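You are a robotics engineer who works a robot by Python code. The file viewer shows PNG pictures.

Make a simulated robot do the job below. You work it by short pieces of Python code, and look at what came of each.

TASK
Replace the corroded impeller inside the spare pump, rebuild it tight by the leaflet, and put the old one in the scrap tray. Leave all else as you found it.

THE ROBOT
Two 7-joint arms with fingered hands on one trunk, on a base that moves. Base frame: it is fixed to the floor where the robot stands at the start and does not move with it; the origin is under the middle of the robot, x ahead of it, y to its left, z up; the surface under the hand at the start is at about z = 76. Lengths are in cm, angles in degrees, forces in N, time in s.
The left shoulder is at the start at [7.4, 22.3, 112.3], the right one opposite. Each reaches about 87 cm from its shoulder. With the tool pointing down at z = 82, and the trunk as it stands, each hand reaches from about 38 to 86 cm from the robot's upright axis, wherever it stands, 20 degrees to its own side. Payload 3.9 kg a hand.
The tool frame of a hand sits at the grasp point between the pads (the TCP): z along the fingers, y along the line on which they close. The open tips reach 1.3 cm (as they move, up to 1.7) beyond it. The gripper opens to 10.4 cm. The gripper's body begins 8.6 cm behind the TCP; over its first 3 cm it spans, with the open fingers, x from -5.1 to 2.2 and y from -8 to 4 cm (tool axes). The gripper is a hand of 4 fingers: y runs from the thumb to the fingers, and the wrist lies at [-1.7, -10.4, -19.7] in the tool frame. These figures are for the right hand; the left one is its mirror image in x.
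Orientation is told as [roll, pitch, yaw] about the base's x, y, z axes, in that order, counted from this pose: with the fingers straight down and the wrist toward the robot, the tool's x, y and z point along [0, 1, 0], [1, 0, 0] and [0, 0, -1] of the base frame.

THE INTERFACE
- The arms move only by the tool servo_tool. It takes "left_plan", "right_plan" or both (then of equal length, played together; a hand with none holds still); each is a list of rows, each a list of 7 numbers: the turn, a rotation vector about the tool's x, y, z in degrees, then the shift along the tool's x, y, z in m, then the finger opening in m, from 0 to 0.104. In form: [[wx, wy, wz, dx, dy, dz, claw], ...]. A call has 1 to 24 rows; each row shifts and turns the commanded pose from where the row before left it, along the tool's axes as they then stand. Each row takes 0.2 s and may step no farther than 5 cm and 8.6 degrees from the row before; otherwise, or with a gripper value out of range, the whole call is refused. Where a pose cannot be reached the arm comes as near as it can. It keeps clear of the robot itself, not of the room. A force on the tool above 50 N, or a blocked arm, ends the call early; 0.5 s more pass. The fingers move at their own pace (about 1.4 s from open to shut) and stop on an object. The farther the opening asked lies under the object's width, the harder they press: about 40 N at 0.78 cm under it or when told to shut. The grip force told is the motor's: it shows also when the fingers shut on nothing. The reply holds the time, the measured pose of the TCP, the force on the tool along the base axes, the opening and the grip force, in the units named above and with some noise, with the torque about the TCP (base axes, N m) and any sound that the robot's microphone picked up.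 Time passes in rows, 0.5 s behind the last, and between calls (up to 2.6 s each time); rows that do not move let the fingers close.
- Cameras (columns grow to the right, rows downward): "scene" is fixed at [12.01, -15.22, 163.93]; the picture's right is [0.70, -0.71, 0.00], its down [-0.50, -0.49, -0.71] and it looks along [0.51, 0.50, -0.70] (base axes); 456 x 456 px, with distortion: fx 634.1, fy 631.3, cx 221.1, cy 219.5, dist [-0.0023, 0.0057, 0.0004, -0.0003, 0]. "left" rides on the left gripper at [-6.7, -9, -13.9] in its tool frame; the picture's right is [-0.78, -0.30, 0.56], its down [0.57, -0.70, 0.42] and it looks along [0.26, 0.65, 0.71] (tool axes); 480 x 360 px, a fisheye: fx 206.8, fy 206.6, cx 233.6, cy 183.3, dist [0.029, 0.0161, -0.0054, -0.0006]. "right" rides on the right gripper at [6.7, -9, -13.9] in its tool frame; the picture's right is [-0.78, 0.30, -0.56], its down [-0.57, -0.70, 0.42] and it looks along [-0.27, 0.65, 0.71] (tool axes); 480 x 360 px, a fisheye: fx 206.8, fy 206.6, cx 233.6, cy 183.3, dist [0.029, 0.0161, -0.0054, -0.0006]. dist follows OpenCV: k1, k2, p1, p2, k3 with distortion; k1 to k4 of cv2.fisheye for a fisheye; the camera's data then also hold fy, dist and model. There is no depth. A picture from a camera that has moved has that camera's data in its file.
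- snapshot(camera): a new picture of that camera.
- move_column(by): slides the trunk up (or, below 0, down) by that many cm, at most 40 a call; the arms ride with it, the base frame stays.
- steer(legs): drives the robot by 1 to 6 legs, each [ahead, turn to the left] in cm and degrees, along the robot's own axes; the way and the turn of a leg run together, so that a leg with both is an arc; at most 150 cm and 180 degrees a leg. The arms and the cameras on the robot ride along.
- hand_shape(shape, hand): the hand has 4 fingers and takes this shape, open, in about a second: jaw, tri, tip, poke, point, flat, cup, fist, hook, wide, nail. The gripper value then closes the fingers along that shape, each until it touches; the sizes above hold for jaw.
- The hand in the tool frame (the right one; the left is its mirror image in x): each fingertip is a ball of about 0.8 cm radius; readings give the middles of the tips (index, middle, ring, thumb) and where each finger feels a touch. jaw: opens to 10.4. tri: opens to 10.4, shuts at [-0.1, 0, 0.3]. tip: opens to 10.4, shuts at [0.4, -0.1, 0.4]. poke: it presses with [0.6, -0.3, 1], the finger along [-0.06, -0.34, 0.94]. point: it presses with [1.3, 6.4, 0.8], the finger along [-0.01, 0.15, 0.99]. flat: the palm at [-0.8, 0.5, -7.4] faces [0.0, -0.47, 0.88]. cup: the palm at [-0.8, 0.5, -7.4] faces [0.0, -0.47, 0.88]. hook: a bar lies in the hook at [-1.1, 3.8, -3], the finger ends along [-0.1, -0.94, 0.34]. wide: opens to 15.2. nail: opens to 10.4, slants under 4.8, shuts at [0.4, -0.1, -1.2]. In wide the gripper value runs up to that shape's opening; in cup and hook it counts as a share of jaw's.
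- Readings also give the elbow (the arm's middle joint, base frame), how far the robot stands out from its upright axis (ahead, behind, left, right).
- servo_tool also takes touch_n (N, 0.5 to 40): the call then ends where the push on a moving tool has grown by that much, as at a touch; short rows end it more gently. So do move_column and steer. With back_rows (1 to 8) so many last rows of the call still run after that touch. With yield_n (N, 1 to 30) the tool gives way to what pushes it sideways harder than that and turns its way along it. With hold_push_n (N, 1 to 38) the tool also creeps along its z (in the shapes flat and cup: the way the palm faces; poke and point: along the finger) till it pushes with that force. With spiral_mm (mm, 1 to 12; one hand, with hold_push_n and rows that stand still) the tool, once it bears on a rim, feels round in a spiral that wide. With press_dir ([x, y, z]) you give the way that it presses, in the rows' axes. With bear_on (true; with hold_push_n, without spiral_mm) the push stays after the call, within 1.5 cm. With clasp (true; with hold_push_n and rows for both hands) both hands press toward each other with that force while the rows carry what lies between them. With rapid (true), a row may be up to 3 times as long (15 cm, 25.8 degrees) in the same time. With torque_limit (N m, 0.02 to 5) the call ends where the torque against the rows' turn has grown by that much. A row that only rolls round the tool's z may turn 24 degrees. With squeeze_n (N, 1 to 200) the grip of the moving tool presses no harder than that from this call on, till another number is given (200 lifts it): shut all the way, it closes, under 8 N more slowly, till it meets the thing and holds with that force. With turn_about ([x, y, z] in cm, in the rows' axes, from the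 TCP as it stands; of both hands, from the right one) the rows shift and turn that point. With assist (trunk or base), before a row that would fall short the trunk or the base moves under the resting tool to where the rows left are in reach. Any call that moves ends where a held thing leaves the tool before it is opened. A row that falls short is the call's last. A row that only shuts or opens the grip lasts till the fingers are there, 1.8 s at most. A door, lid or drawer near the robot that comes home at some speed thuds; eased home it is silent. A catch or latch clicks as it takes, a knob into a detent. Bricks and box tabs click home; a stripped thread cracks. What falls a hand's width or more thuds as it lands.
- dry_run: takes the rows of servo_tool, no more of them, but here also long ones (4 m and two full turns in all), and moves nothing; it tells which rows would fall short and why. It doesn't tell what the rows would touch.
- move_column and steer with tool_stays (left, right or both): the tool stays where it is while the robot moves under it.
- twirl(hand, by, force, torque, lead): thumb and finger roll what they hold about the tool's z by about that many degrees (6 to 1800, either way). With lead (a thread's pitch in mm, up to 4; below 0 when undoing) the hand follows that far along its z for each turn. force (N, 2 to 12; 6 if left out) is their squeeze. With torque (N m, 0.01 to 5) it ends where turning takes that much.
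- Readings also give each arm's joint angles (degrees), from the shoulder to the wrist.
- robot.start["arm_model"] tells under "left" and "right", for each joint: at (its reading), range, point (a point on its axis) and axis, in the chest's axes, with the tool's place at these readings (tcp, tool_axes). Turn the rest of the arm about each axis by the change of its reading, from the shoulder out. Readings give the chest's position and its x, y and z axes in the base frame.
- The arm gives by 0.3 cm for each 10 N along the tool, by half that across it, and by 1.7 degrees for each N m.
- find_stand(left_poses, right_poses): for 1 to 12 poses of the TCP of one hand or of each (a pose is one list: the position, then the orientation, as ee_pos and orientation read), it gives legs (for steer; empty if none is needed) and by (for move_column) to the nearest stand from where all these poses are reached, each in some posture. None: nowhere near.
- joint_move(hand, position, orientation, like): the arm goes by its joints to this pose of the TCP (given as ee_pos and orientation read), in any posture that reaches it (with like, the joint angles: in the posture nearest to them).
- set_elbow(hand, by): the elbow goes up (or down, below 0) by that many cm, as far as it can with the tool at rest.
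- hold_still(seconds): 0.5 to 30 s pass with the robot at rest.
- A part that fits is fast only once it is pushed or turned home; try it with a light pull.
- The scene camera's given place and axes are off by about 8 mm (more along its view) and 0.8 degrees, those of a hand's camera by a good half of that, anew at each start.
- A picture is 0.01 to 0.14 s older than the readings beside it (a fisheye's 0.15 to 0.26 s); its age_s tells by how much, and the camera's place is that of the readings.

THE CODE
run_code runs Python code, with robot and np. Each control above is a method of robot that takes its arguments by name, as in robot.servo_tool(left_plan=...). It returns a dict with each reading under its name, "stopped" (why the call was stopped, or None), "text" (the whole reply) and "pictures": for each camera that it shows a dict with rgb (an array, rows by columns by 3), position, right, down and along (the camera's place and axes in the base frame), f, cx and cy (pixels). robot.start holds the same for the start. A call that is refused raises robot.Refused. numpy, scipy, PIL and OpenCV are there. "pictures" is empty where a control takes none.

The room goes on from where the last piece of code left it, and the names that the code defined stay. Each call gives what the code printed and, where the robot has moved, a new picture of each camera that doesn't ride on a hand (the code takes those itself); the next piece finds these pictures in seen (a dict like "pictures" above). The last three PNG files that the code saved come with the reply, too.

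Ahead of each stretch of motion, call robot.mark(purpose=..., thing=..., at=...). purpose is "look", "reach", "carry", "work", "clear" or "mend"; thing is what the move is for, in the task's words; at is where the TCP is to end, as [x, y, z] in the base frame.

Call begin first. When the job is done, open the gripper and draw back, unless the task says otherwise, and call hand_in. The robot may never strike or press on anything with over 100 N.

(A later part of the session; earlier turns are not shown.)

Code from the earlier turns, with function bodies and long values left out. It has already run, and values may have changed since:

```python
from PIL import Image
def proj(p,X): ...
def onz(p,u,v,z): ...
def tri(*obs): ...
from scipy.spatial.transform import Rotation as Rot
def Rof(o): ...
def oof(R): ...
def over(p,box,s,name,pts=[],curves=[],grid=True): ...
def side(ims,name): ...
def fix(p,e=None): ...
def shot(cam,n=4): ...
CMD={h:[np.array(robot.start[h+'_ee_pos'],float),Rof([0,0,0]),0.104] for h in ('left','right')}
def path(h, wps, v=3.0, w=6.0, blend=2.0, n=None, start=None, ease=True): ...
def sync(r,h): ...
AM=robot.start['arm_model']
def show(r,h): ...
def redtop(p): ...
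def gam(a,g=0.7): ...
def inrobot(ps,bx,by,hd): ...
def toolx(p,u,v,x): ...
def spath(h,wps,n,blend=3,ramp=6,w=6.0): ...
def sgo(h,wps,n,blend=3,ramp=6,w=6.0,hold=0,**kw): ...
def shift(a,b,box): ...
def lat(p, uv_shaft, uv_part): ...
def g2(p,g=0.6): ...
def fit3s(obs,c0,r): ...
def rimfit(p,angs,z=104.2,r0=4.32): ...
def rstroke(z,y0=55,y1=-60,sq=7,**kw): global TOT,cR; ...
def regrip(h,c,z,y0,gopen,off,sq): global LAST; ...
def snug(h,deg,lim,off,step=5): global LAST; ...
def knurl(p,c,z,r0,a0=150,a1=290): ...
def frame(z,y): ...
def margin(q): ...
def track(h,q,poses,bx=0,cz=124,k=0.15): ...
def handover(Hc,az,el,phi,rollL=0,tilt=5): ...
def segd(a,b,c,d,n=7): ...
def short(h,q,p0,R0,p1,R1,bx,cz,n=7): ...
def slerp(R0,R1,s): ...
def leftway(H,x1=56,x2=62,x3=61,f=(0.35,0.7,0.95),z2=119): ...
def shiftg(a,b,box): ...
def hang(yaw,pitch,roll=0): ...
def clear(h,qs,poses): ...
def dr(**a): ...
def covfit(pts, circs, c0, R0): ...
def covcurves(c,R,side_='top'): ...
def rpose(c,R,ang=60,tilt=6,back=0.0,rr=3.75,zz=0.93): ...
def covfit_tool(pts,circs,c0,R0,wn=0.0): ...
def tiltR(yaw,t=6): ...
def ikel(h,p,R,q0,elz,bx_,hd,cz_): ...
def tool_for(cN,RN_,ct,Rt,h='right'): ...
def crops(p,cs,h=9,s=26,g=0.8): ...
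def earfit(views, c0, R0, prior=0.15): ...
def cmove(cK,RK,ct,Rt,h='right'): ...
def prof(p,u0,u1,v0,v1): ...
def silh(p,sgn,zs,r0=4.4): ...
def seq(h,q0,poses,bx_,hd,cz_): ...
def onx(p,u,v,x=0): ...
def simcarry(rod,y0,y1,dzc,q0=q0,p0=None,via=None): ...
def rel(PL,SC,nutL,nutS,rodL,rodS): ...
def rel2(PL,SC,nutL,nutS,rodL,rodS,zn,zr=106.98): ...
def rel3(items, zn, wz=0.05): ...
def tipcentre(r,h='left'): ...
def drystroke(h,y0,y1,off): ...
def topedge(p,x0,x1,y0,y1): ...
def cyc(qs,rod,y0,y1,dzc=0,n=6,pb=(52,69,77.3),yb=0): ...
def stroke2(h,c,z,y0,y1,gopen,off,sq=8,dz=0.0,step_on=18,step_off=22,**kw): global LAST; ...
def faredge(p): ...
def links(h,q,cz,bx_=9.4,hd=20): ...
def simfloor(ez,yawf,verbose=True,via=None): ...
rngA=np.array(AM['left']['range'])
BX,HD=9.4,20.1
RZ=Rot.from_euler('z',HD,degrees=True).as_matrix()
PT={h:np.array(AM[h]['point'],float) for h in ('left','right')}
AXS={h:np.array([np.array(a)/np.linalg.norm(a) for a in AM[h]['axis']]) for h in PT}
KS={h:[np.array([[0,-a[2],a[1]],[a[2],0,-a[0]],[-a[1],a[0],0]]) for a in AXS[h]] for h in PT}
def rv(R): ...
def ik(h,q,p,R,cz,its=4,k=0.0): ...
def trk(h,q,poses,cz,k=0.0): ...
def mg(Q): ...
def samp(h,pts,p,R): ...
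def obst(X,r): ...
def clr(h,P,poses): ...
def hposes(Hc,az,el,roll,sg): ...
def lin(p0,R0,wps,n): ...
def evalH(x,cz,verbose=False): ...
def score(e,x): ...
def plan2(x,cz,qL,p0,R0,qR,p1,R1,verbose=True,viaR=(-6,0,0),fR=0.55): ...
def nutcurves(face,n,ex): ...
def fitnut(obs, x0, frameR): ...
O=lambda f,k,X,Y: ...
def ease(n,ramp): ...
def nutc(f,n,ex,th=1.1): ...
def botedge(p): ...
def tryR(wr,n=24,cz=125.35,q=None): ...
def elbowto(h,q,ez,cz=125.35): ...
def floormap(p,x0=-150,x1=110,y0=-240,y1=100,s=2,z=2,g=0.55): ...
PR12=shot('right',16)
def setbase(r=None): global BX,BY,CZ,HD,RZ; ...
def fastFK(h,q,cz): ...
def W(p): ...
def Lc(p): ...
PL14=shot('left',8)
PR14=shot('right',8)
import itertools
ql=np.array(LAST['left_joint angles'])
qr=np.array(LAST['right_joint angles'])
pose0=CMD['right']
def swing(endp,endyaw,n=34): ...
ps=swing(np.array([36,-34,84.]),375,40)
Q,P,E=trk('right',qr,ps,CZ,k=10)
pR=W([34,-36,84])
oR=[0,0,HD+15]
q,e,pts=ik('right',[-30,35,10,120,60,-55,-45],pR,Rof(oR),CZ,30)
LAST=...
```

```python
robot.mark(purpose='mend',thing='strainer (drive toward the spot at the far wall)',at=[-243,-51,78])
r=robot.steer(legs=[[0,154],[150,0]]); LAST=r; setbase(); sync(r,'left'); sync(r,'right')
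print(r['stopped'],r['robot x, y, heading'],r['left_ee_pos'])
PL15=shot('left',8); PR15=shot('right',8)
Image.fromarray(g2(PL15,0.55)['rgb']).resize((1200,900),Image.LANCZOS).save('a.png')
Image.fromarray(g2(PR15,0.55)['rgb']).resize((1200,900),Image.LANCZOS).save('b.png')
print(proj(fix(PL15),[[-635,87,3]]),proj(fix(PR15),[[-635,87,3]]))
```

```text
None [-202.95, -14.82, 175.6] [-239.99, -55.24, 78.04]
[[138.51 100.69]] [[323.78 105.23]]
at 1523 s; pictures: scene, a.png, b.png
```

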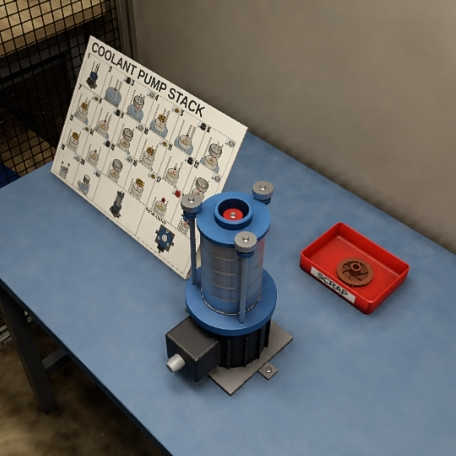

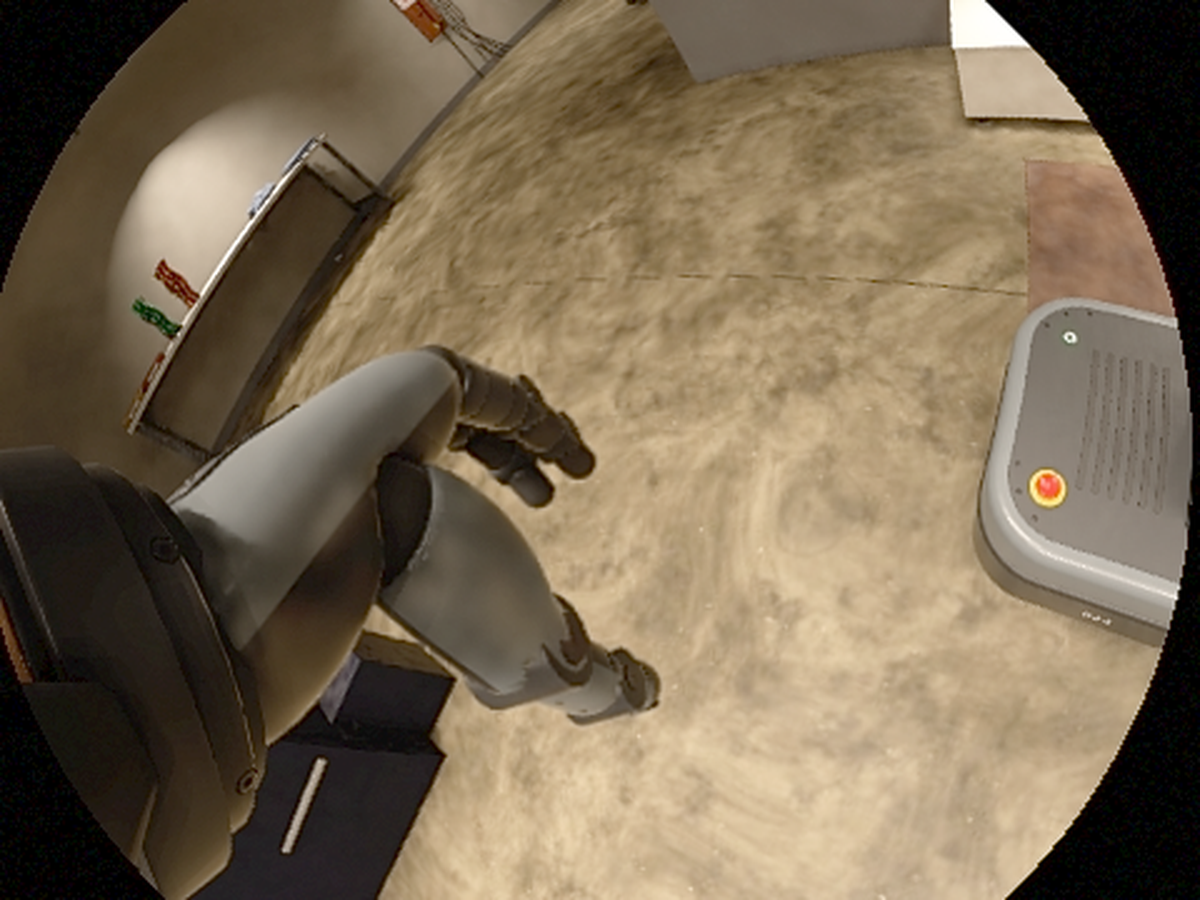

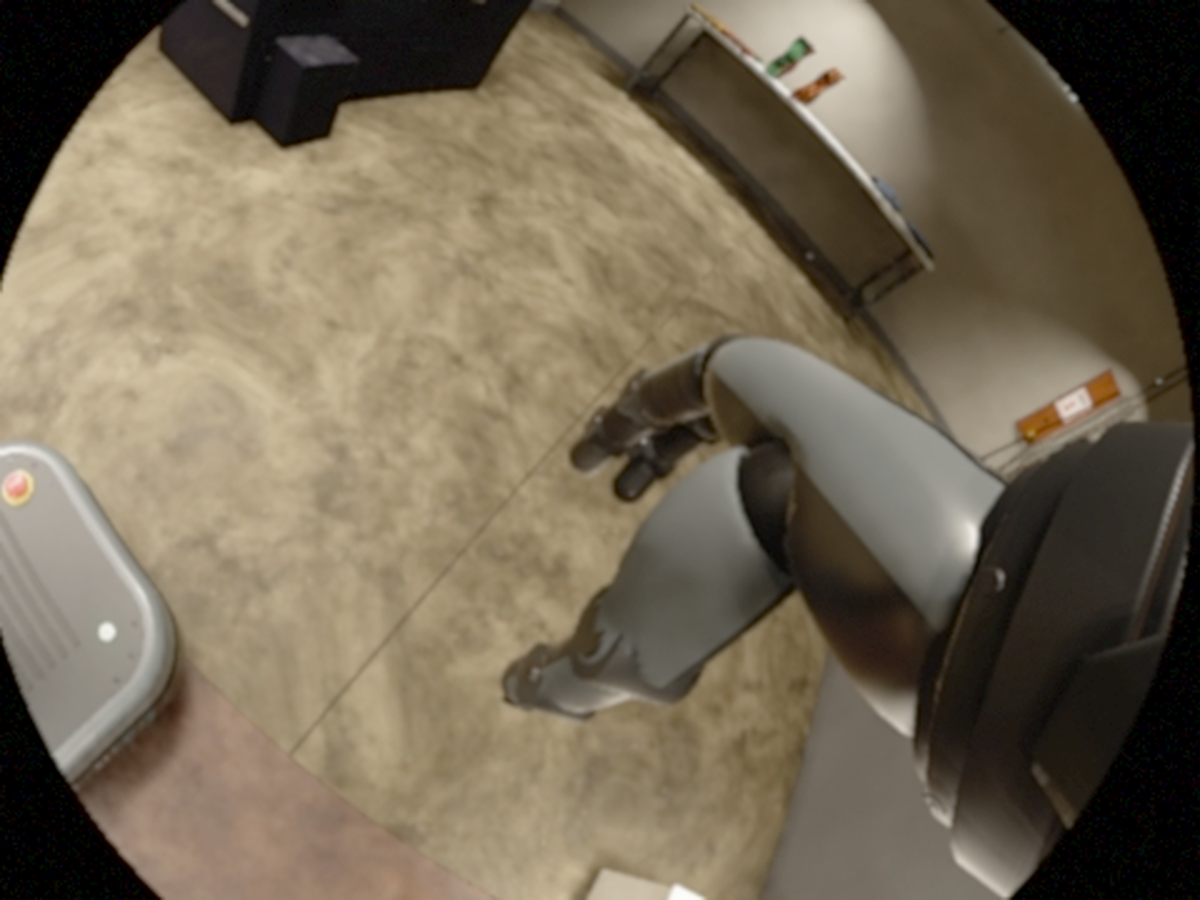

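```python
PL15=shot('left',24); PR15=shot('right',24)
side([over(g2(PL15,0.5),(115,80,165,130),14,None),over(g2(PR15,0.5),(300,80,350,130),14,None)],'a.png')
```

```text
at 1523 s; pictures: a.png
```

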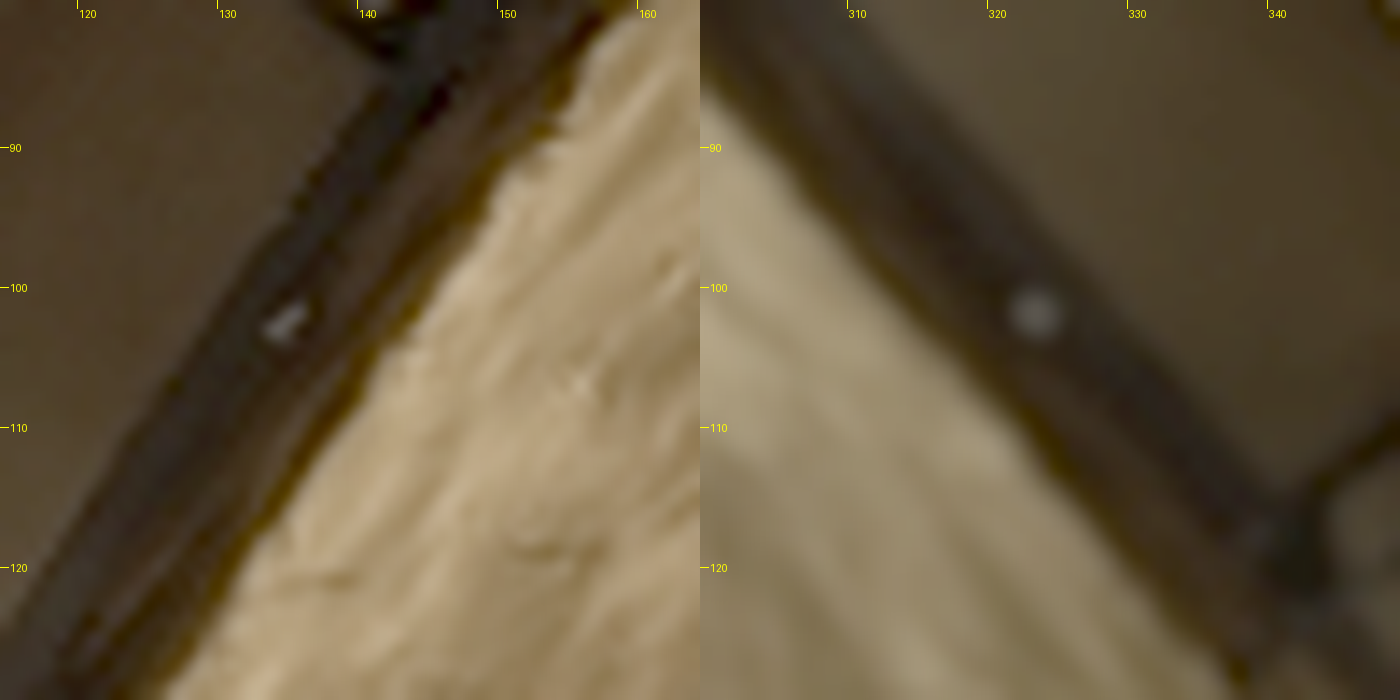

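```python
print(tri((fix(PL15),134.8,102.6),(fix(PR15),323.5,101.9),(fix(PR12),307,62)))
print(onz(fix(PL15),134.8,102.6,3),onz(fix(PR15),323.5,101.9,3))
side([over(g2(PL15,0.5),(40,40,180,200),5,None),over(g2(PR15,0.5),(240,0,390,150),5,None)],'a.png')
```

```text
(array([-648.95,   85.23,    3.66]), [1.48, 1.54, 2.99])
[-654.4    85.53    3.  ] [-652.85   84.28    3.  ]
at 1523 s; pictures: a.png
```

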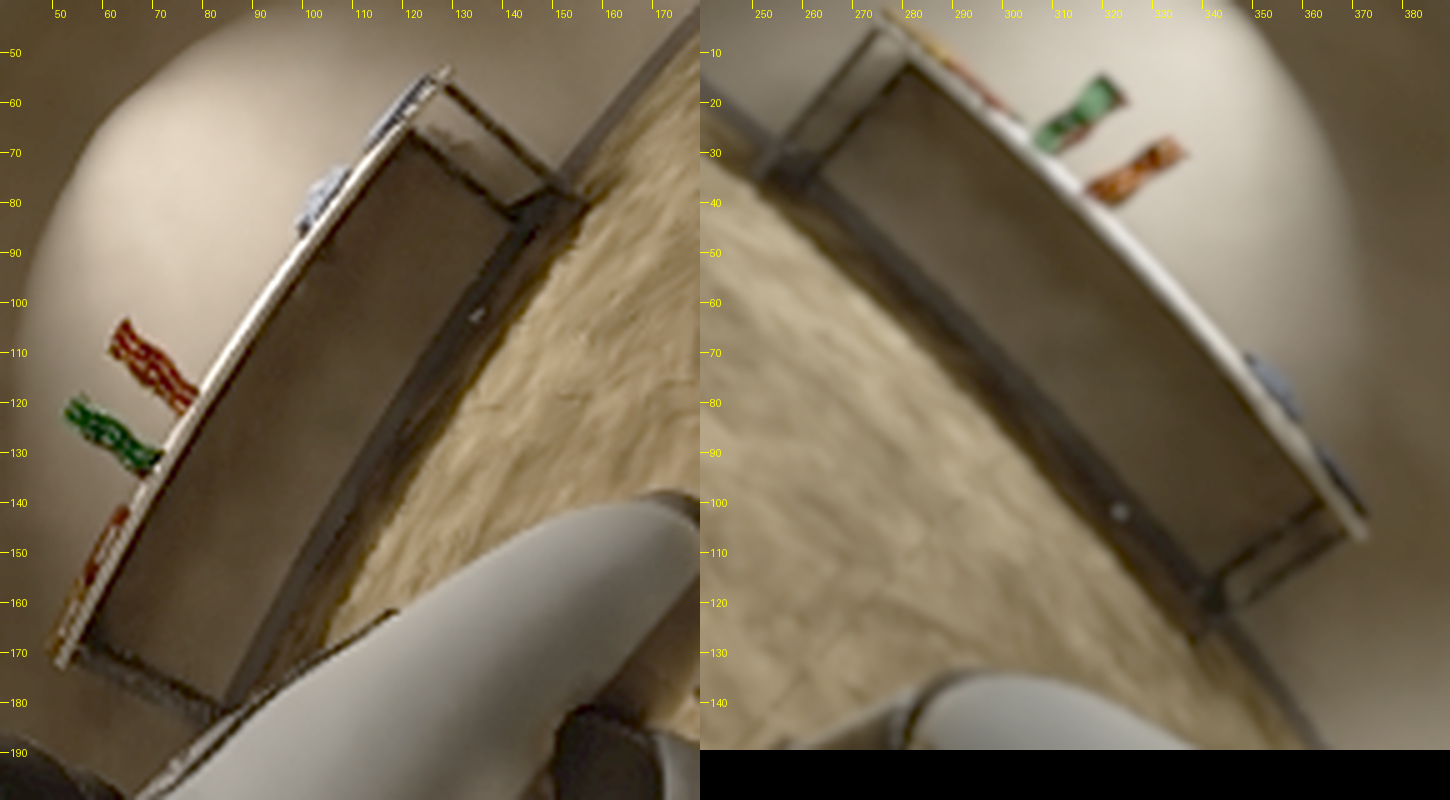

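```python
L_,R_=fix(PL15),fix(PR15)
print('front right foot',tri((L_,157.5,80.5),(R_,340,128)),onz(L_,157.5,80.5,0))
print('back right foot',onz(L_,146,87,0),onz(R_,339,121,0))
print('top front right',tri((L_,130,55),(R_,372.5,107.5)))
print('top front left',tri((L_,52,173),(R_,276,3)))
print('front left foot',onz(R_,251,36,0))
print('partition corner',onz(L_,697/2.5,82/2.5,0),onz(L_,950/2.5,45/2.5,0),onz(L_,965/2.5,117/2.5,0))
print('cabinet',onz(R_,285/2.5,146/2.5,0),onz(R_,330/2.5,136/2.5,0),onz(R_,480/2.5,87/2.5,0))
```

```text
front right foot (array([-613.62,  137.1 ,    2.45]), [1.88, 1.88]) [-615.81  138.44    0.  ]
back right foot [-668.2   134.18    0.  ] [-664.84  138.54    0.  ]
top front right (array([-620.23,  142.24,   76.44]), [1.1, 1.1])
top front left (array([-630.35, -111.21,   76.84]), [1.44, 1.44])
front left foot [-623.61 -104.76    0.  ]
partition corner [-347.2   151.22    0.  ] [-239.6   147.96    0.  ] [-235.81   96.81    0.  ]
cabinet [-323.83  -93.54    0.  ] [-341.59  -92.96    0.  ] [-444.5  -109.99    0.  ]
at 1523 s; pictures: none, as the robot has not moved
```

```python
def simlegs(legs,st=None):
    x,y,h=st or LAST['robot x, y, heading']; out=[]
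    for a,t in legs:
        for i in range(50):
            h+=t/100; x+=a/50*np.cos(np.radians(h)); y+=a/50*np.sin(np.radians(h)); h+=t/100
        out.append((round(x,1),round(y,1),round(h,1)))
    return out
legs=[[100,-22],[110,0],[110,18]]; print(simlegs(legs))
robot.mark(purpose='mend',thing='strainer (drive up to the far table)',at=[-540,60,78])
r=robot.steer(legs=legs); LAST=r; setbase(); sync(r,'left'); sync(r,'right')
print(r['stopped'],r['robot x, y, heading'],r['left_ee_pos'])
PL16=shot('left',16); PR16=shot('right',16)
Image.fromarray(g2(PL16,0.5)['rgb']).resize((1200,900),Image.LANCZOS).save('a.png')
Image.fromarray(g2(PR16,0.5)['rgb']).resize((1200,900),Image.LANCZOS).save('b.png')
print(proj(fix(PL16),[[-653,85,3]]),proj(fix(PR16),[[-653,85,3]]))
```

```text
[(np.float64(-298.8), np.float64(11.6), 153.6), (np.float64(-397.3), np.float64(60.5), 153.6), (np.float64(-501.8), np.float64(93.2), 171.6)]
None [-495.91, 88.35, 171.8] [-535.26, 50.22, 78.08]
[[189.02 169.23]] [[200.01  95.11]]
at 1539 s; pictures: scene, a.png, b.png
```

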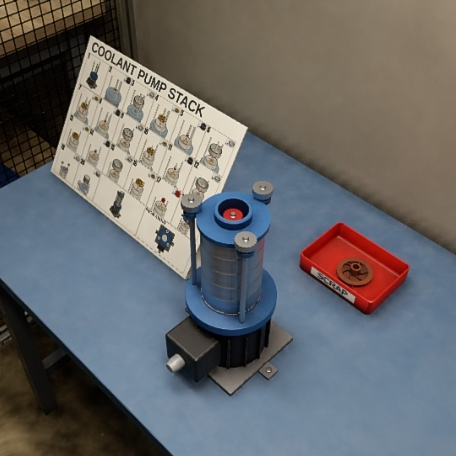

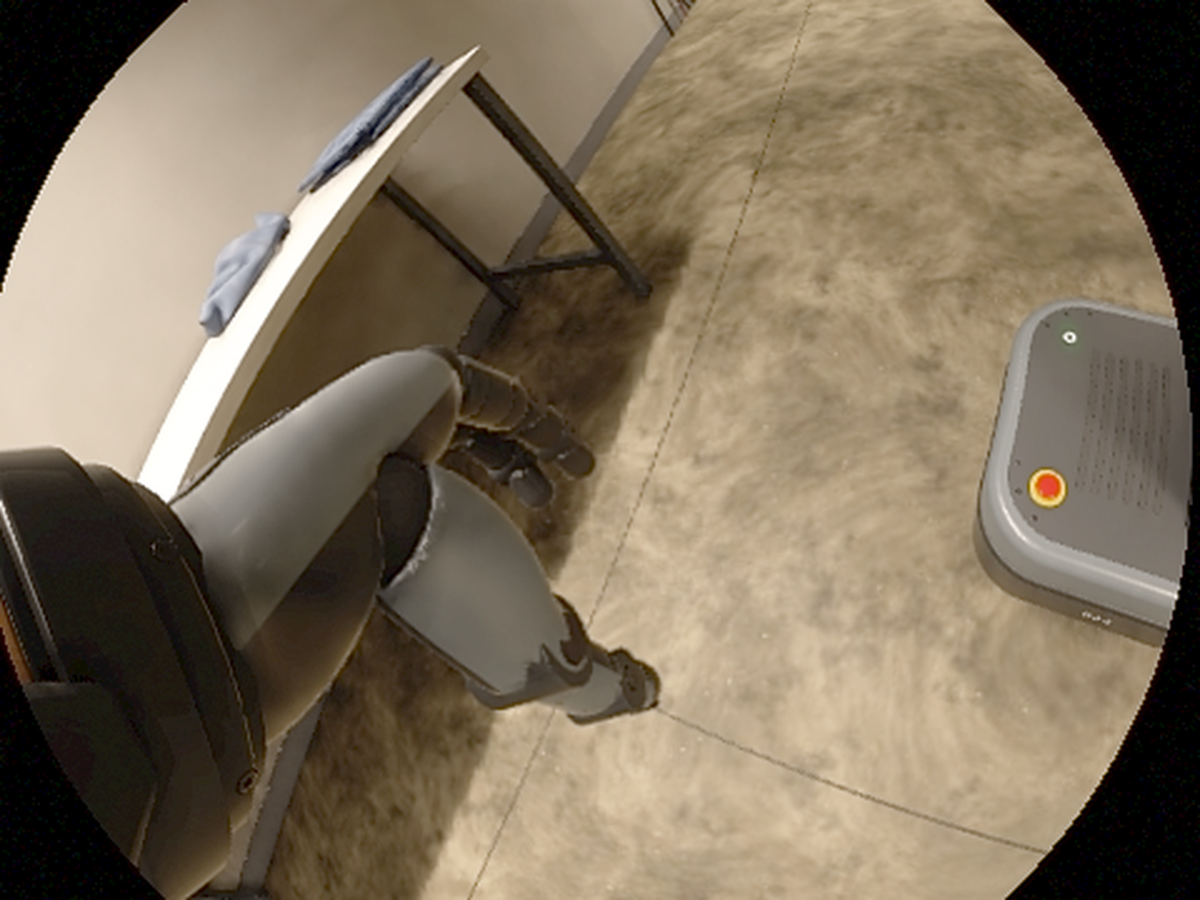

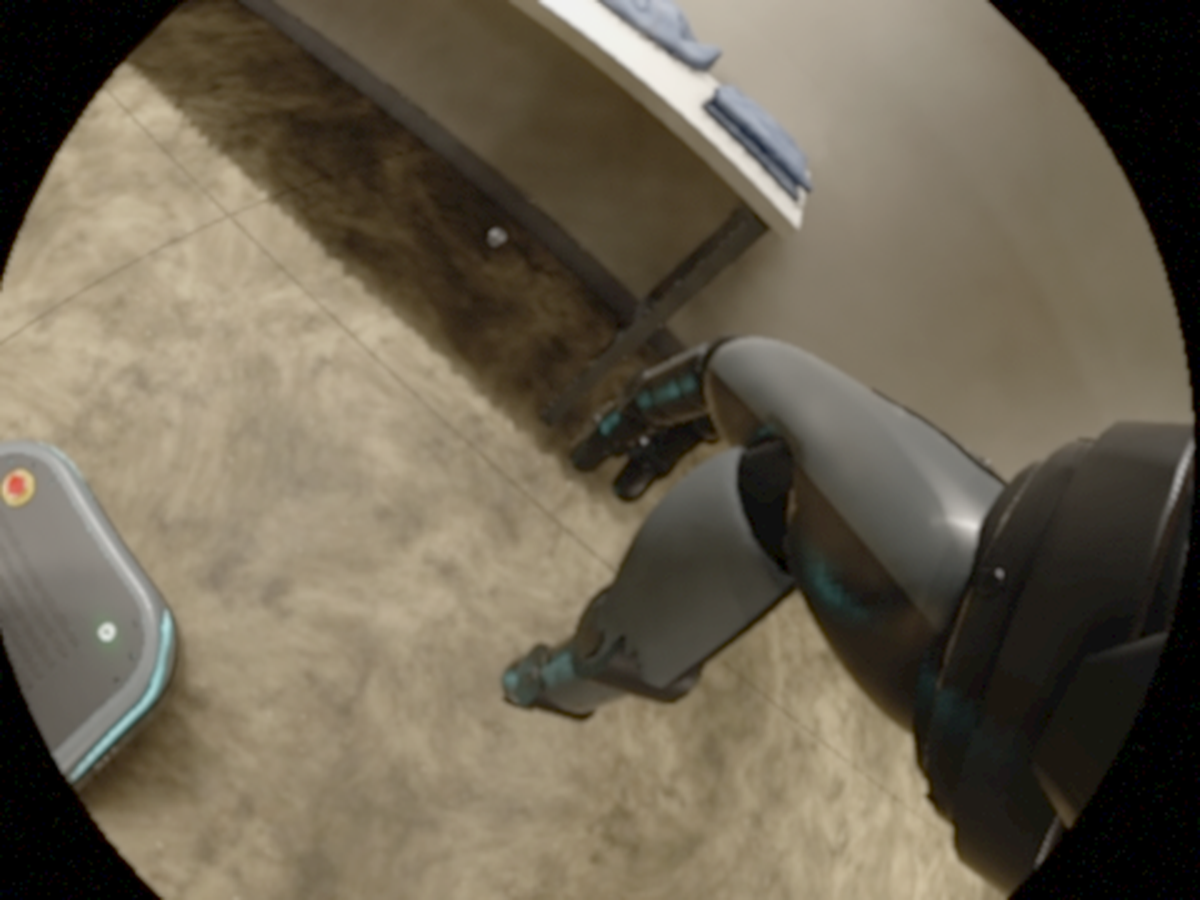

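```python
L_,R_=fix(PL16),fix(PR16)
side([over(g2(PR16,0.5),(180,78,218,114),18,None),over(g2(PL16,0.5),(140,10,280,150),5,None)],'a.png')
print('strainer',onz(R_,199,94.7,2.9))
print('front right foot',onz(L_,645/2.5,298/2.5,0),onz(R_,547/2.5,423/2.5,0))
print('back foot',onz(L_,516/2.5,310/2.5,0))
print('top front right upper',tri((L_,480/2.5,46/2.5),(R_,801/2.5,226/2.5)))
print('wall base',onz(R_,400/2.5,120/2.5,0),onz(R_,600/2.5,295/2.5,0),onz(L_,590/2.5,170/2.5,0))
print(LAST['text'])
print({k:v for k,v in robot.start.items() if k not in('pictures','arm_model','text')})
```

```text
strainer [-652.64   84.2     2.9 ]
front right foot [-608.95  131.36    0.  ] [-608.77  134.42    0.  ]
back foot [-664.12  131.33    0.  ]
top front right upper (array([-605.49,  137.88,   80.  ]), [0.59, 0.59])
wall base [-674.     19.35    0.  ] [-672.75  121.27    0.  ] [-666.25  208.5     0.  ]
time: 1538.8
left_ee_pos: [-535.26, 50.22, 78.08]
left_orientation: [-0.3, 0.1, 136.8]
left_wrist_force: [0.2, 0.1, -0.2]
left_wrist_torque: [0.02, 0.0, 0.0]
left_grip_width: 7.42
left_gripper_force: 0.1
left_shape: tri
left_fingertips: [[-1.13, 4.5, 0.39], [1.1, 4.47, 0.27], [2.94, -0.74, -5.38], [-0.03, -4.58, 0.29]]
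left_joint angles: [-36.9, 53.2, 7.0, 112.9, 78.3, -44.9, -45.7]
left_elbow: [-496.31, 43.13, 111.49]
right_ee_pos: [-524.24, 128.15, 83.92]
right_orientation: [0.1, 0.0, -172.9]
right_wrist_force: [-0.2, 0.3, -0.2]
right_wrist_torque: [0.02, 0.01, -0.02]
right_grip_width: 7.45
right_gripper_force: 0.0
right_shape: tri
right_fingertips: [[1.07, 4.48, 0.31], [-1.12, 4.47, 0.32], [-3.0, -0.65, -5.33], [0.02, -4.73, 0.24]]
right_joint angles: [-40.1, 25.3, 7.7, 134.5, 37.9, -58.7, -15.8]
right_elbow: [-480.86, 120.01, 104.56]
trunk travel left (down, up): [-70.6, 23.4]
robot x, y, heading: [-495.91, 88.35, 171.8]
stands out: [41.3, 23.5, 55.7, 44.0]
chest position: [-495.8, 88.22, 125.31]
chest axes: [[-0.9901, 0.1403, 0.0007], [-0.1403, -0.9901, 0.0], [0.0007, -0.0001, 1.0]]
{'stopped': None, 'time': 0.0, 'left_ee_pos': [42.46, 43.36, 118.92], 'left_orientation': [0.0, 0.1, 0.0], 'left_wrist_force': [0.6, 0.3, -0.1], 'left_wrist_torque': [0.0, 0.02, 0.02], 'left_grip_width': 10.36, 'left_gripper_force': 0.1, 'left_shape': 'jaw', 'left_fingertips': [[-1.24, 5.83, 0.3], [1.05, 6.02, 0.39], [3.56, 6.05, 0.03], [0.01, -5.97, 0.09]], 'left_joint angles': [11.4, 81.1, 41.7, 118.6, 88.5, -107.9, 26.0], 'left_elbow': [11.75, 50.95, 110.23], 'right_ee_pos': [50.6, 0.39, 116.92], 'right_orientation': [0.0, -0.1, 0.0], 'right_wrist_force': [-0.4, -0.3, -0.3], 'right_wrist_torque': [-0.02, 0.0, -0.02], 'right_grip_width': 10.33, 'right_gripper_force': 0.0, 'right_shape': 'jaw', 'right_fingertips': [[1.27, 5.79, 0.24], [-1.08, 5.94, 0.33], [-3.51, 5.95, 0.04], [0.03, -5.94, 0.09]], 'right_joint angles': [101.2, 50.8, -54.0, 95.5, -103.0, 100.0, -116.4], 'right_elbow': [33.77, -33.19, 125.1], 'trunk travel left (down, up)': [-57.5, 36.5], 'robot x, y, heading': [-0.13, -0.41, -0.1], 'stands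 out': [58.3, 23.5, 57.9, 40.2], 'chest position': [0.01, 0.17, 112.19], 'chest axes': [[1.0, 0.0, -0.0002], [0.0, 1.0, -0.0001], [0.0002, 0.0001, 1.0]]}
at 1539 s; pictures: a.png
```

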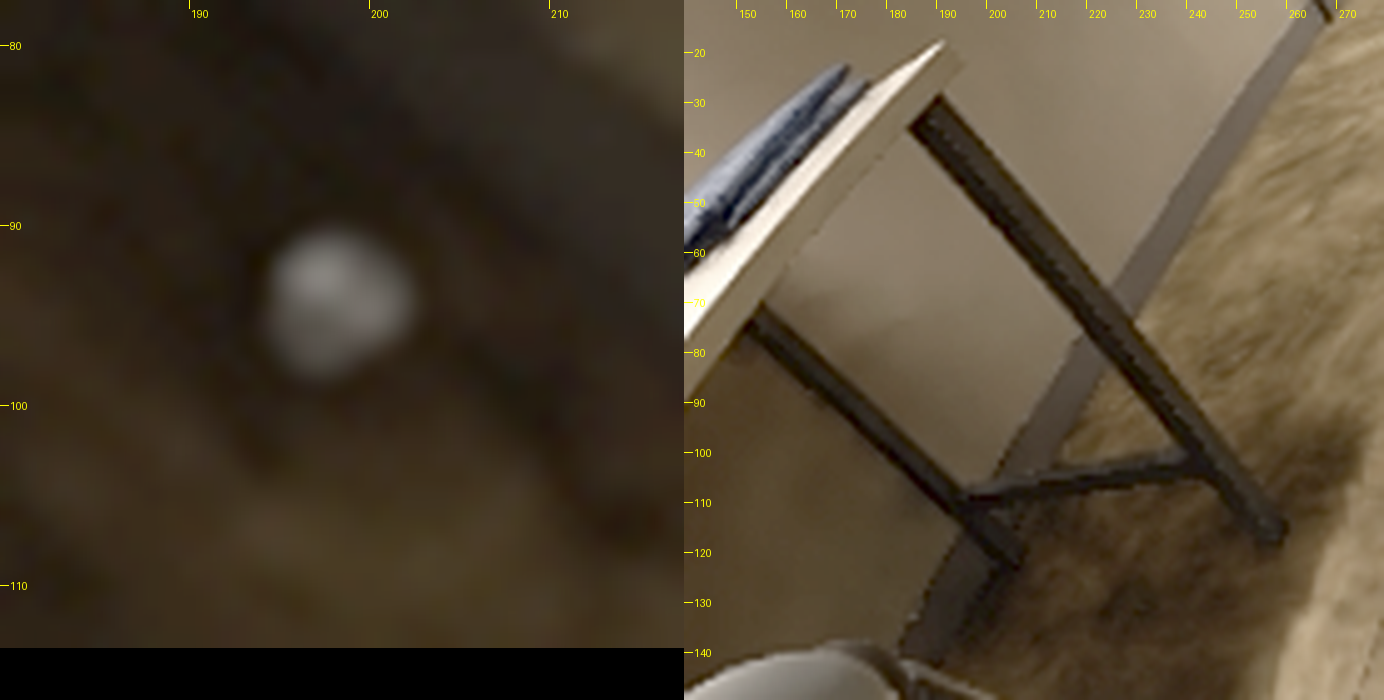

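```python
legs=[[30,30],[32,-20]]; print(simlegs(legs))
robot.mark(purpose='mend',thing='strainer (come up to the table and crouch)',at=[-590,35,8])
r=robot.steer(legs=legs); LAST=r; print(r['stopped'],r['robot x, y, heading'])
r=robot.move_column(by=-36); LAST=r; print(r['stopped'],r['chest position'])
r=robot.move_column(by=-30); LAST=r; print(r['stopped'],r['chest position'])
setbase(); sync(r,'left'); sync(r,'right'); print(r['text'])
PL17=shot('left',16); PR17=shot('right',16)
Image.fromarray(g2(PL17,0.5)['rgb']).resize((1200,900),Image.LANCZOS).save('a.png')
Image.fromarray(g2(PR17,0.5)['rgb']).resize((1200,900),Image.LANCZOS).save('b.png')
print(proj(fix(PL17),[[-653,84,3]]),proj(fix(PR17),[[-653,84,3]]))
```

```text
[(np.float64(-525.4), np.float64(84.8), 201.8), (np.float64(-556.5), np.float64(78.3), 181.8)]
None [-555.51, 78.13, -177.5]
None [-555.39, 77.81, 89.49]
None [-555.37, 77.85, 59.51]
time: 1552.0
left_ee_pos: [-587.17, 33.29, 12.08]
left_orientation: [-0.4, 0.1, 147.2]
left_wrist_force: [1.0, 0.2, 0.5]
left_wrist_torque: [0.01, -0.01, 0.03]
left_grip_width: 7.42
left_gripper_force: 0.1
left_shape: tri
left_fingertips: [[-1.13, 4.5, 0.39], [1.1, 4.47, 0.27], [2.94, -0.74, -5.38], [-0.03, -4.58, 0.29]]
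left_joint angles: [-36.7, 53.2, 6.8, 112.6, 78.3, -44.8, -45.9]
left_elbow: [-547.57, 33.52, 45.46]
right_ee_pos: [-590.5, 112.01, 18.08]
right_orientation: [0.0, -0.2, -162.4]
right_wrist_force: [0.1, 0.1, 0.8]
right_wrist_torque: [-0.02, -0.02, 0.03]
right_grip_width: 7.45
right_gripper_force: 0.1
right_shape: tri
right_fingertips: [[1.07, 4.48, 0.31], [-1.12, 4.47, 0.32], [-3.0, -0.65, -5.33], [0.02, -4.73, 0.24]]
right_joint angles: [-40.1, 25.4, 7.6, 134.4, 37.9, -58.5, -15.8]
right_elbow: [-546.35, 111.57, 38.6]
trunk travel left (down, up): [-4.6, 89.4]
robot x, y, heading: [-555.51, 78.13, -177.5]
stands out: [41.3, 24.2, 55.7, 44.0]
chest position: [-555.37, 77.85, 59.51]
chest axes: [[-0.9991, -0.0416, -0.0001], [0.0416, -0.9991, -0.0001], [0.0, -0.0001, 1.0]]
[[199.71  52.89]] [[247.89  71.21]]
at 1552 s; pictures: scene, a.png, b.png
```

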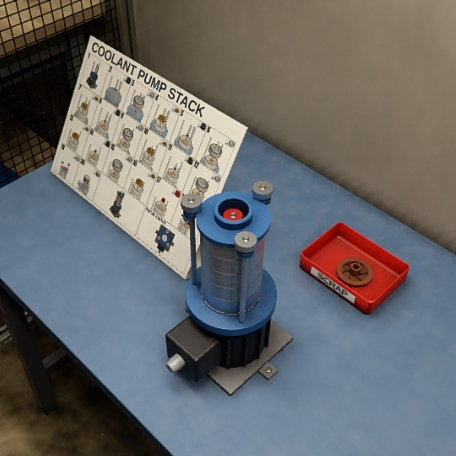

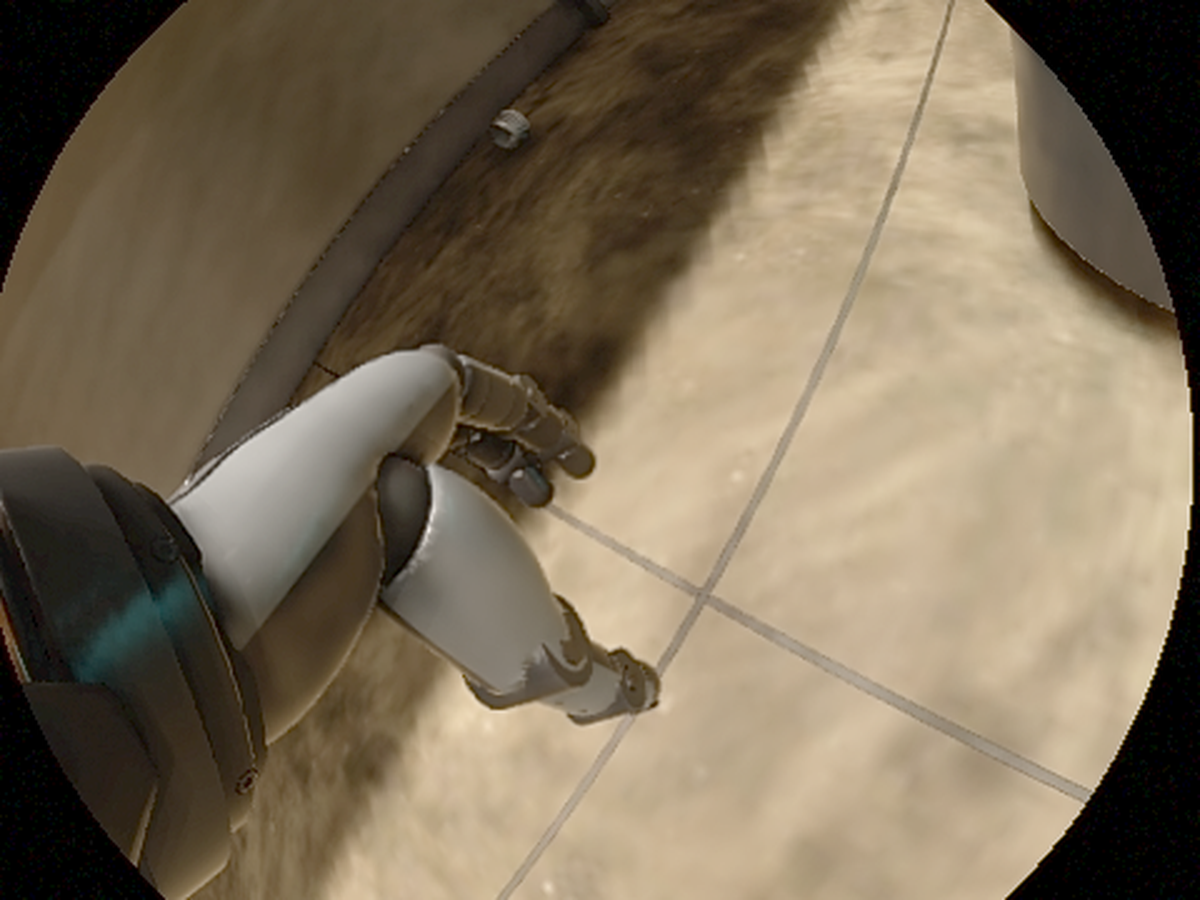

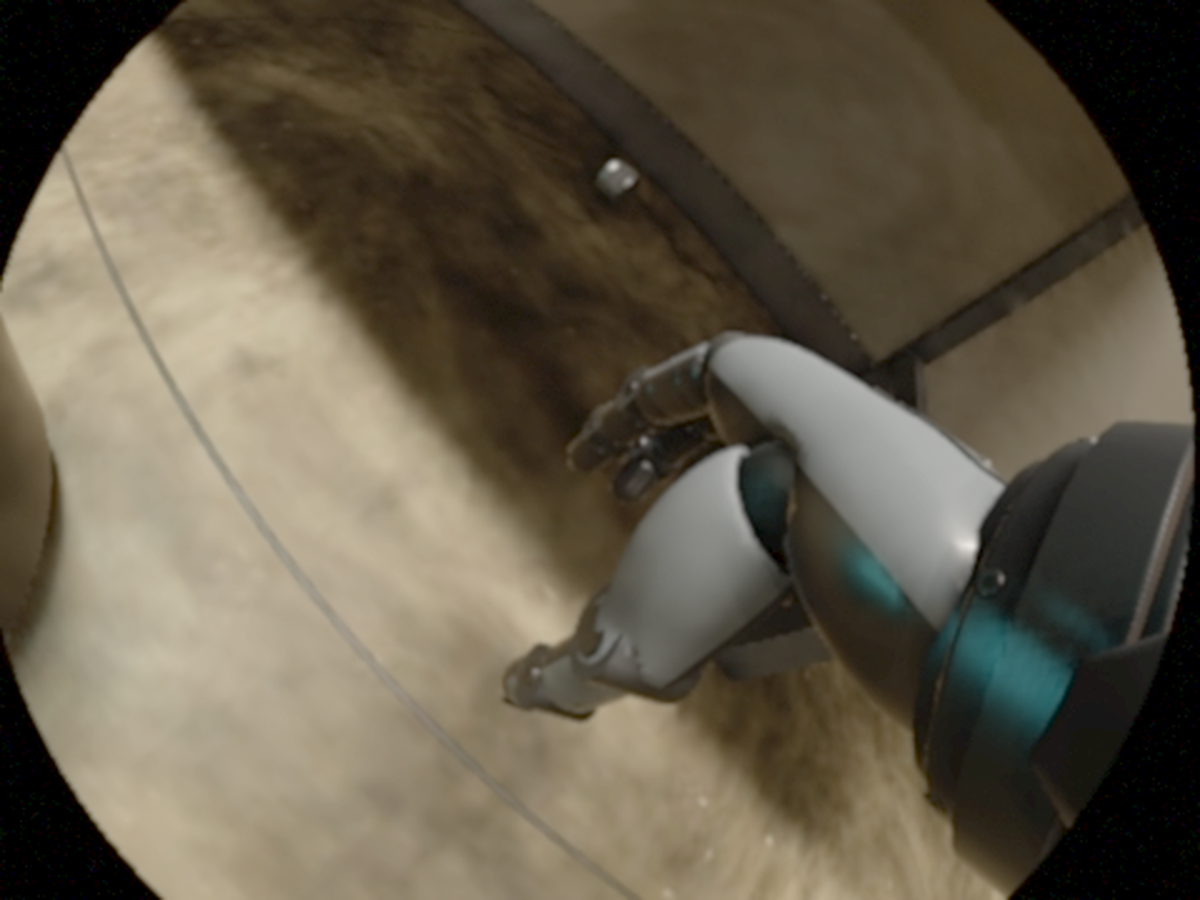

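```python
PL17=shot('left',24); PR17=shot('right',24); L_,R_=fix(PL17),fix(PR17)
side([over(g2(PL17,0.5),(186,34,222,70),20,None),over(g2(PR17,0.5),(229,53,265,89),20,None)],'a.png')
print(tri((L_,203.7,51.5),(R_,246.6,70.8)),onz(L_,203.7,51.5,2.95),onz(R_,246.6,70.8,2.95))
print('wall',onz(R_,700/2.5,235/2.5,0),onz(R_,520/2.5,70/2.5,0),onz(L_,400/2.5,240/2.5,0))
```

```text
(array([-650.65,   84.29,    3.24]), [0.42, 0.42]) [-650.19   84.11    2.95] [-652.48   83.68    2.95]
wall [-670.12   96.56    0.  ] [-665.15   50.2     0.  ] [-668.84   62.92    0.  ]
at 1552 s; pictures: a.png
```

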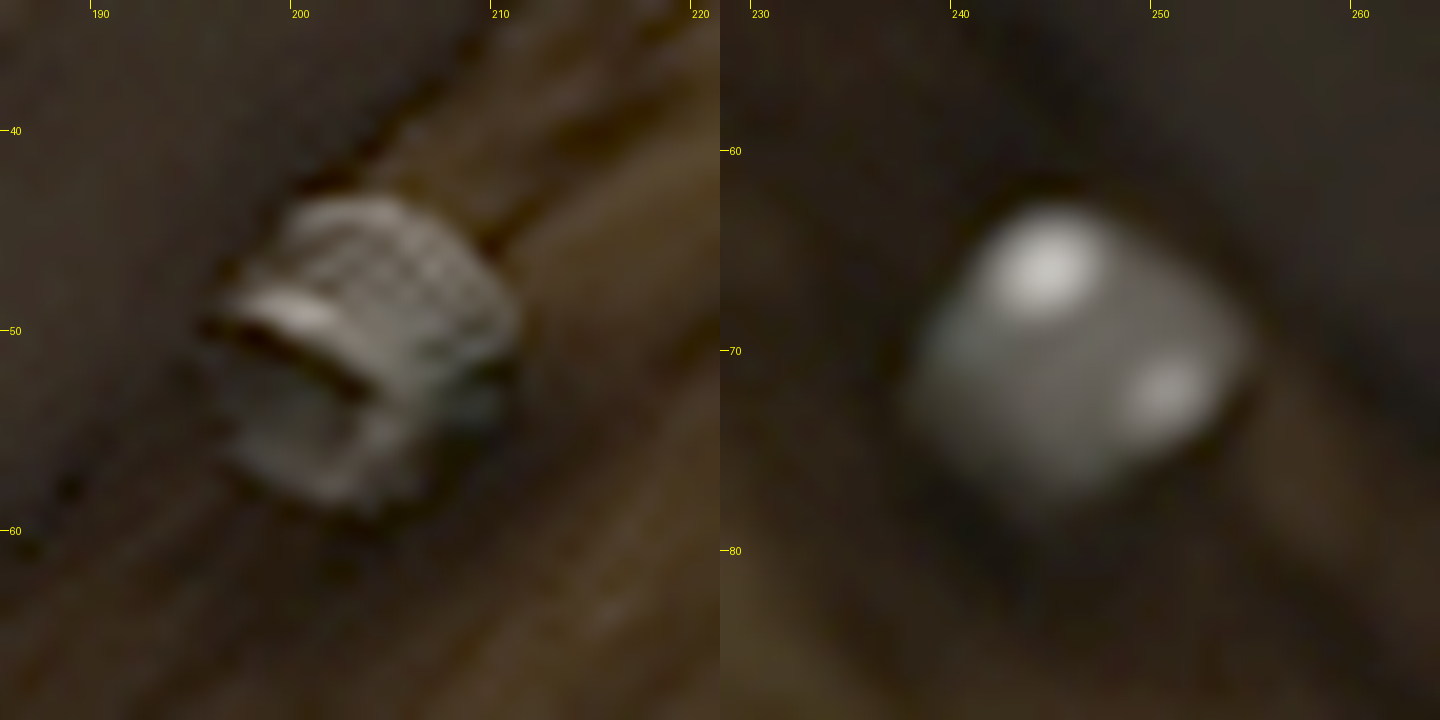

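```python
def cylc(c,a,r=2.95,hh=1.9,n=48):
    a=np.array(a,float); a/=np.linalg.norm(a); u=np.cross(a,[0.01,0.02,1.]); 
    if np.linalg.norm(u)<0.1: u=np.cross(a,[1,0,0])
    u/=np.linalg.norm(u); v=np.cross(a,u); t=np.linspace(0,2*np.pi,n)
    ring=np.outer(np.cos(t),u)*r+np.outer(np.sin(t),v)*r
    return [np.array(c)+a*hh+ring,np.array(c)-a*hh+ring]
def azv(d): return np.array([np.cos(np.radians(d)),np.sin(np.radians(d)),0])
c=np.array([-650.65,84.29,3.24]); rows=[]
for az in (-105,-95,-85):
    rows.append([over(g2(fix(PL17),0.5),(190,38,218,66),14,None,curves=cylc(c,azv(az)),grid=False),over(g2(fix(PR17),0.5),(233,57,261,85),14,None,curves=cylc(c,azv(az)),grid=False)])
o=Image.new('RGB',(392*3,392*2))
for i,rw in enumerate(rows):
    for j,im in enumerate(rw): o.paste(im,(392*i,392*j))
o.save('a.png')
```

```text
at 1552 s; pictures: a.png
```

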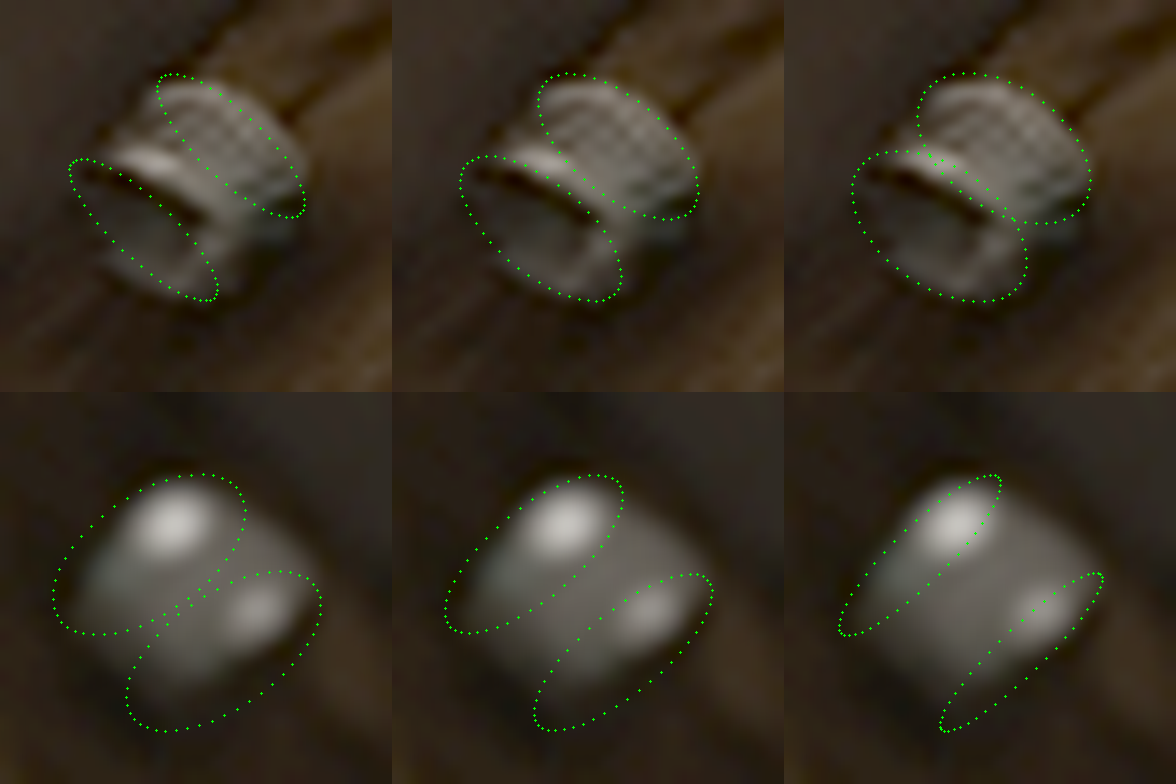

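```python
def graspR(az,al,be=0):
    a=azv(az); y=np.cross([0,0,-1.],a); 
    if y[0]>0: y=-y
    z=np.array([0,0,-1.])*np.cos(np.radians(al))+a*np.sin(np.radians(al))
    R=frame(z,y)
    Rb=Rot.from_rotvec(np.cross([0,0,-1.],y)*np.radians(be)).as_matrix()
    return Rb@R
legs=[[0,-47],[33,0]]; st=simlegs(legs); print(st)
sv=(BX,BY,HD,RZ.copy())
BX,BY,HD=st[-1]; RZ=Rot.from_euler('z',HD,degrees=True).as_matrix()
ql=np.array(LAST['left_joint angles']); p0,R0,_,_=fastFK('left',ql,CZ); print('hand after drive',p0,oof(R0))
for al,be in ((30,0),(30,15),(20,0),(40,0)):
    Rg=graspR(-93,al,be); pg=np.array([-650.7,84.2,2.95])-Rg@[0,0,0.33]
    ps=path('left',[(pg+[0,0,9],Rg,9.0),(pg,Rg,9.0)],start=(p0,R0,0.075))
    Q,P,E=trk('left',ql,ps,CZ,k=10); print(al,be,'E',round(E,3),'mg',round(mg(Q)),Q[-1].round(),'elbow',P[-1][3].round(),'maxz',P[:,:,2].max().round(),'x axis',Rg[:,0].round(2))
BX,BY,HD,RZ=sv
```

```text
[(np.float64(-555.5), np.float64(78.1), -224.5), (np.float64(-579.0), np.float64(101.3), -224.5)]
hand after drive [-633.29   93.96   12.02] [ -0.24   0.2  100.32]
30 0 E 0.0 mg 29 [ -3.  23.   7.  64. -26. -50.  42.] elbow [-609.   83.   33.] maxz 60.0 x axis [-0.05 -0.86  0.5 ]
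30 15 E 0.001 mg 27 [ -3.   8.  26.  61. -66. -33.  60.] elbow [-604.   87.   31.] maxz 60.0 x axis [ 0.08 -0.87  0.48]
20 0 E 0.001 mg 29 [ -6.  23.  12.  68. -16. -45.  36.] elbow [-608.   82.   33.] maxz 60.0 x axis [-0.05 -0.94  0.34]
40 0 E 0.0 mg 29 [  0.  23.   3.  57. -35. -55.  46.] elbow [-610.   84.   33.] maxz 60.0 x axis [-0.04 -0.76  0.64]
at 1552 s; pictures: none, as the robot has not moved
```

```python
legs=[[6,-47],[28,0]]; print(simlegs(legs))
robot.mark(purpose='reach',thing='strainer',at=[-634,93,12])
r=robot.steer(legs=legs); LAST=r; print(r['stopped'],r['robot x, y, heading'],r['left_ee_pos'],r['left_orientation'])
setbase(); sync(r,'left'); sync(r,'right')
PL18=shot('left',16); PR18=shot('right',8)
Image.fromarray(g2(PL18,0.5)['rgb']).resize((1200,900),Image.LANCZOS).save('a.png')
Image.fromarray(g2(PR18,0.5)['rgb']).resize((960,720),Image.LANCZOS).save('b.png')
print(proj(fix(PL18),[[-650.7,84.2,3]]),proj(fix(PR18),[[-650.7,84.2,3]]))
```

```text
[(np.float64(-561.0), np.float64(80.2), -224.5), (np.float64(-580.9), np.float64(99.8), -224.5)]
None [-580.98, 100.3, 135.4] [-635.34, 93.32, 11.96] [-0.3, 0.1, 99.9]
[[190.59 333.09]] [[ 15.07 -12.31]]
at 1556 s; pictures: scene, a.png, b.png
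```

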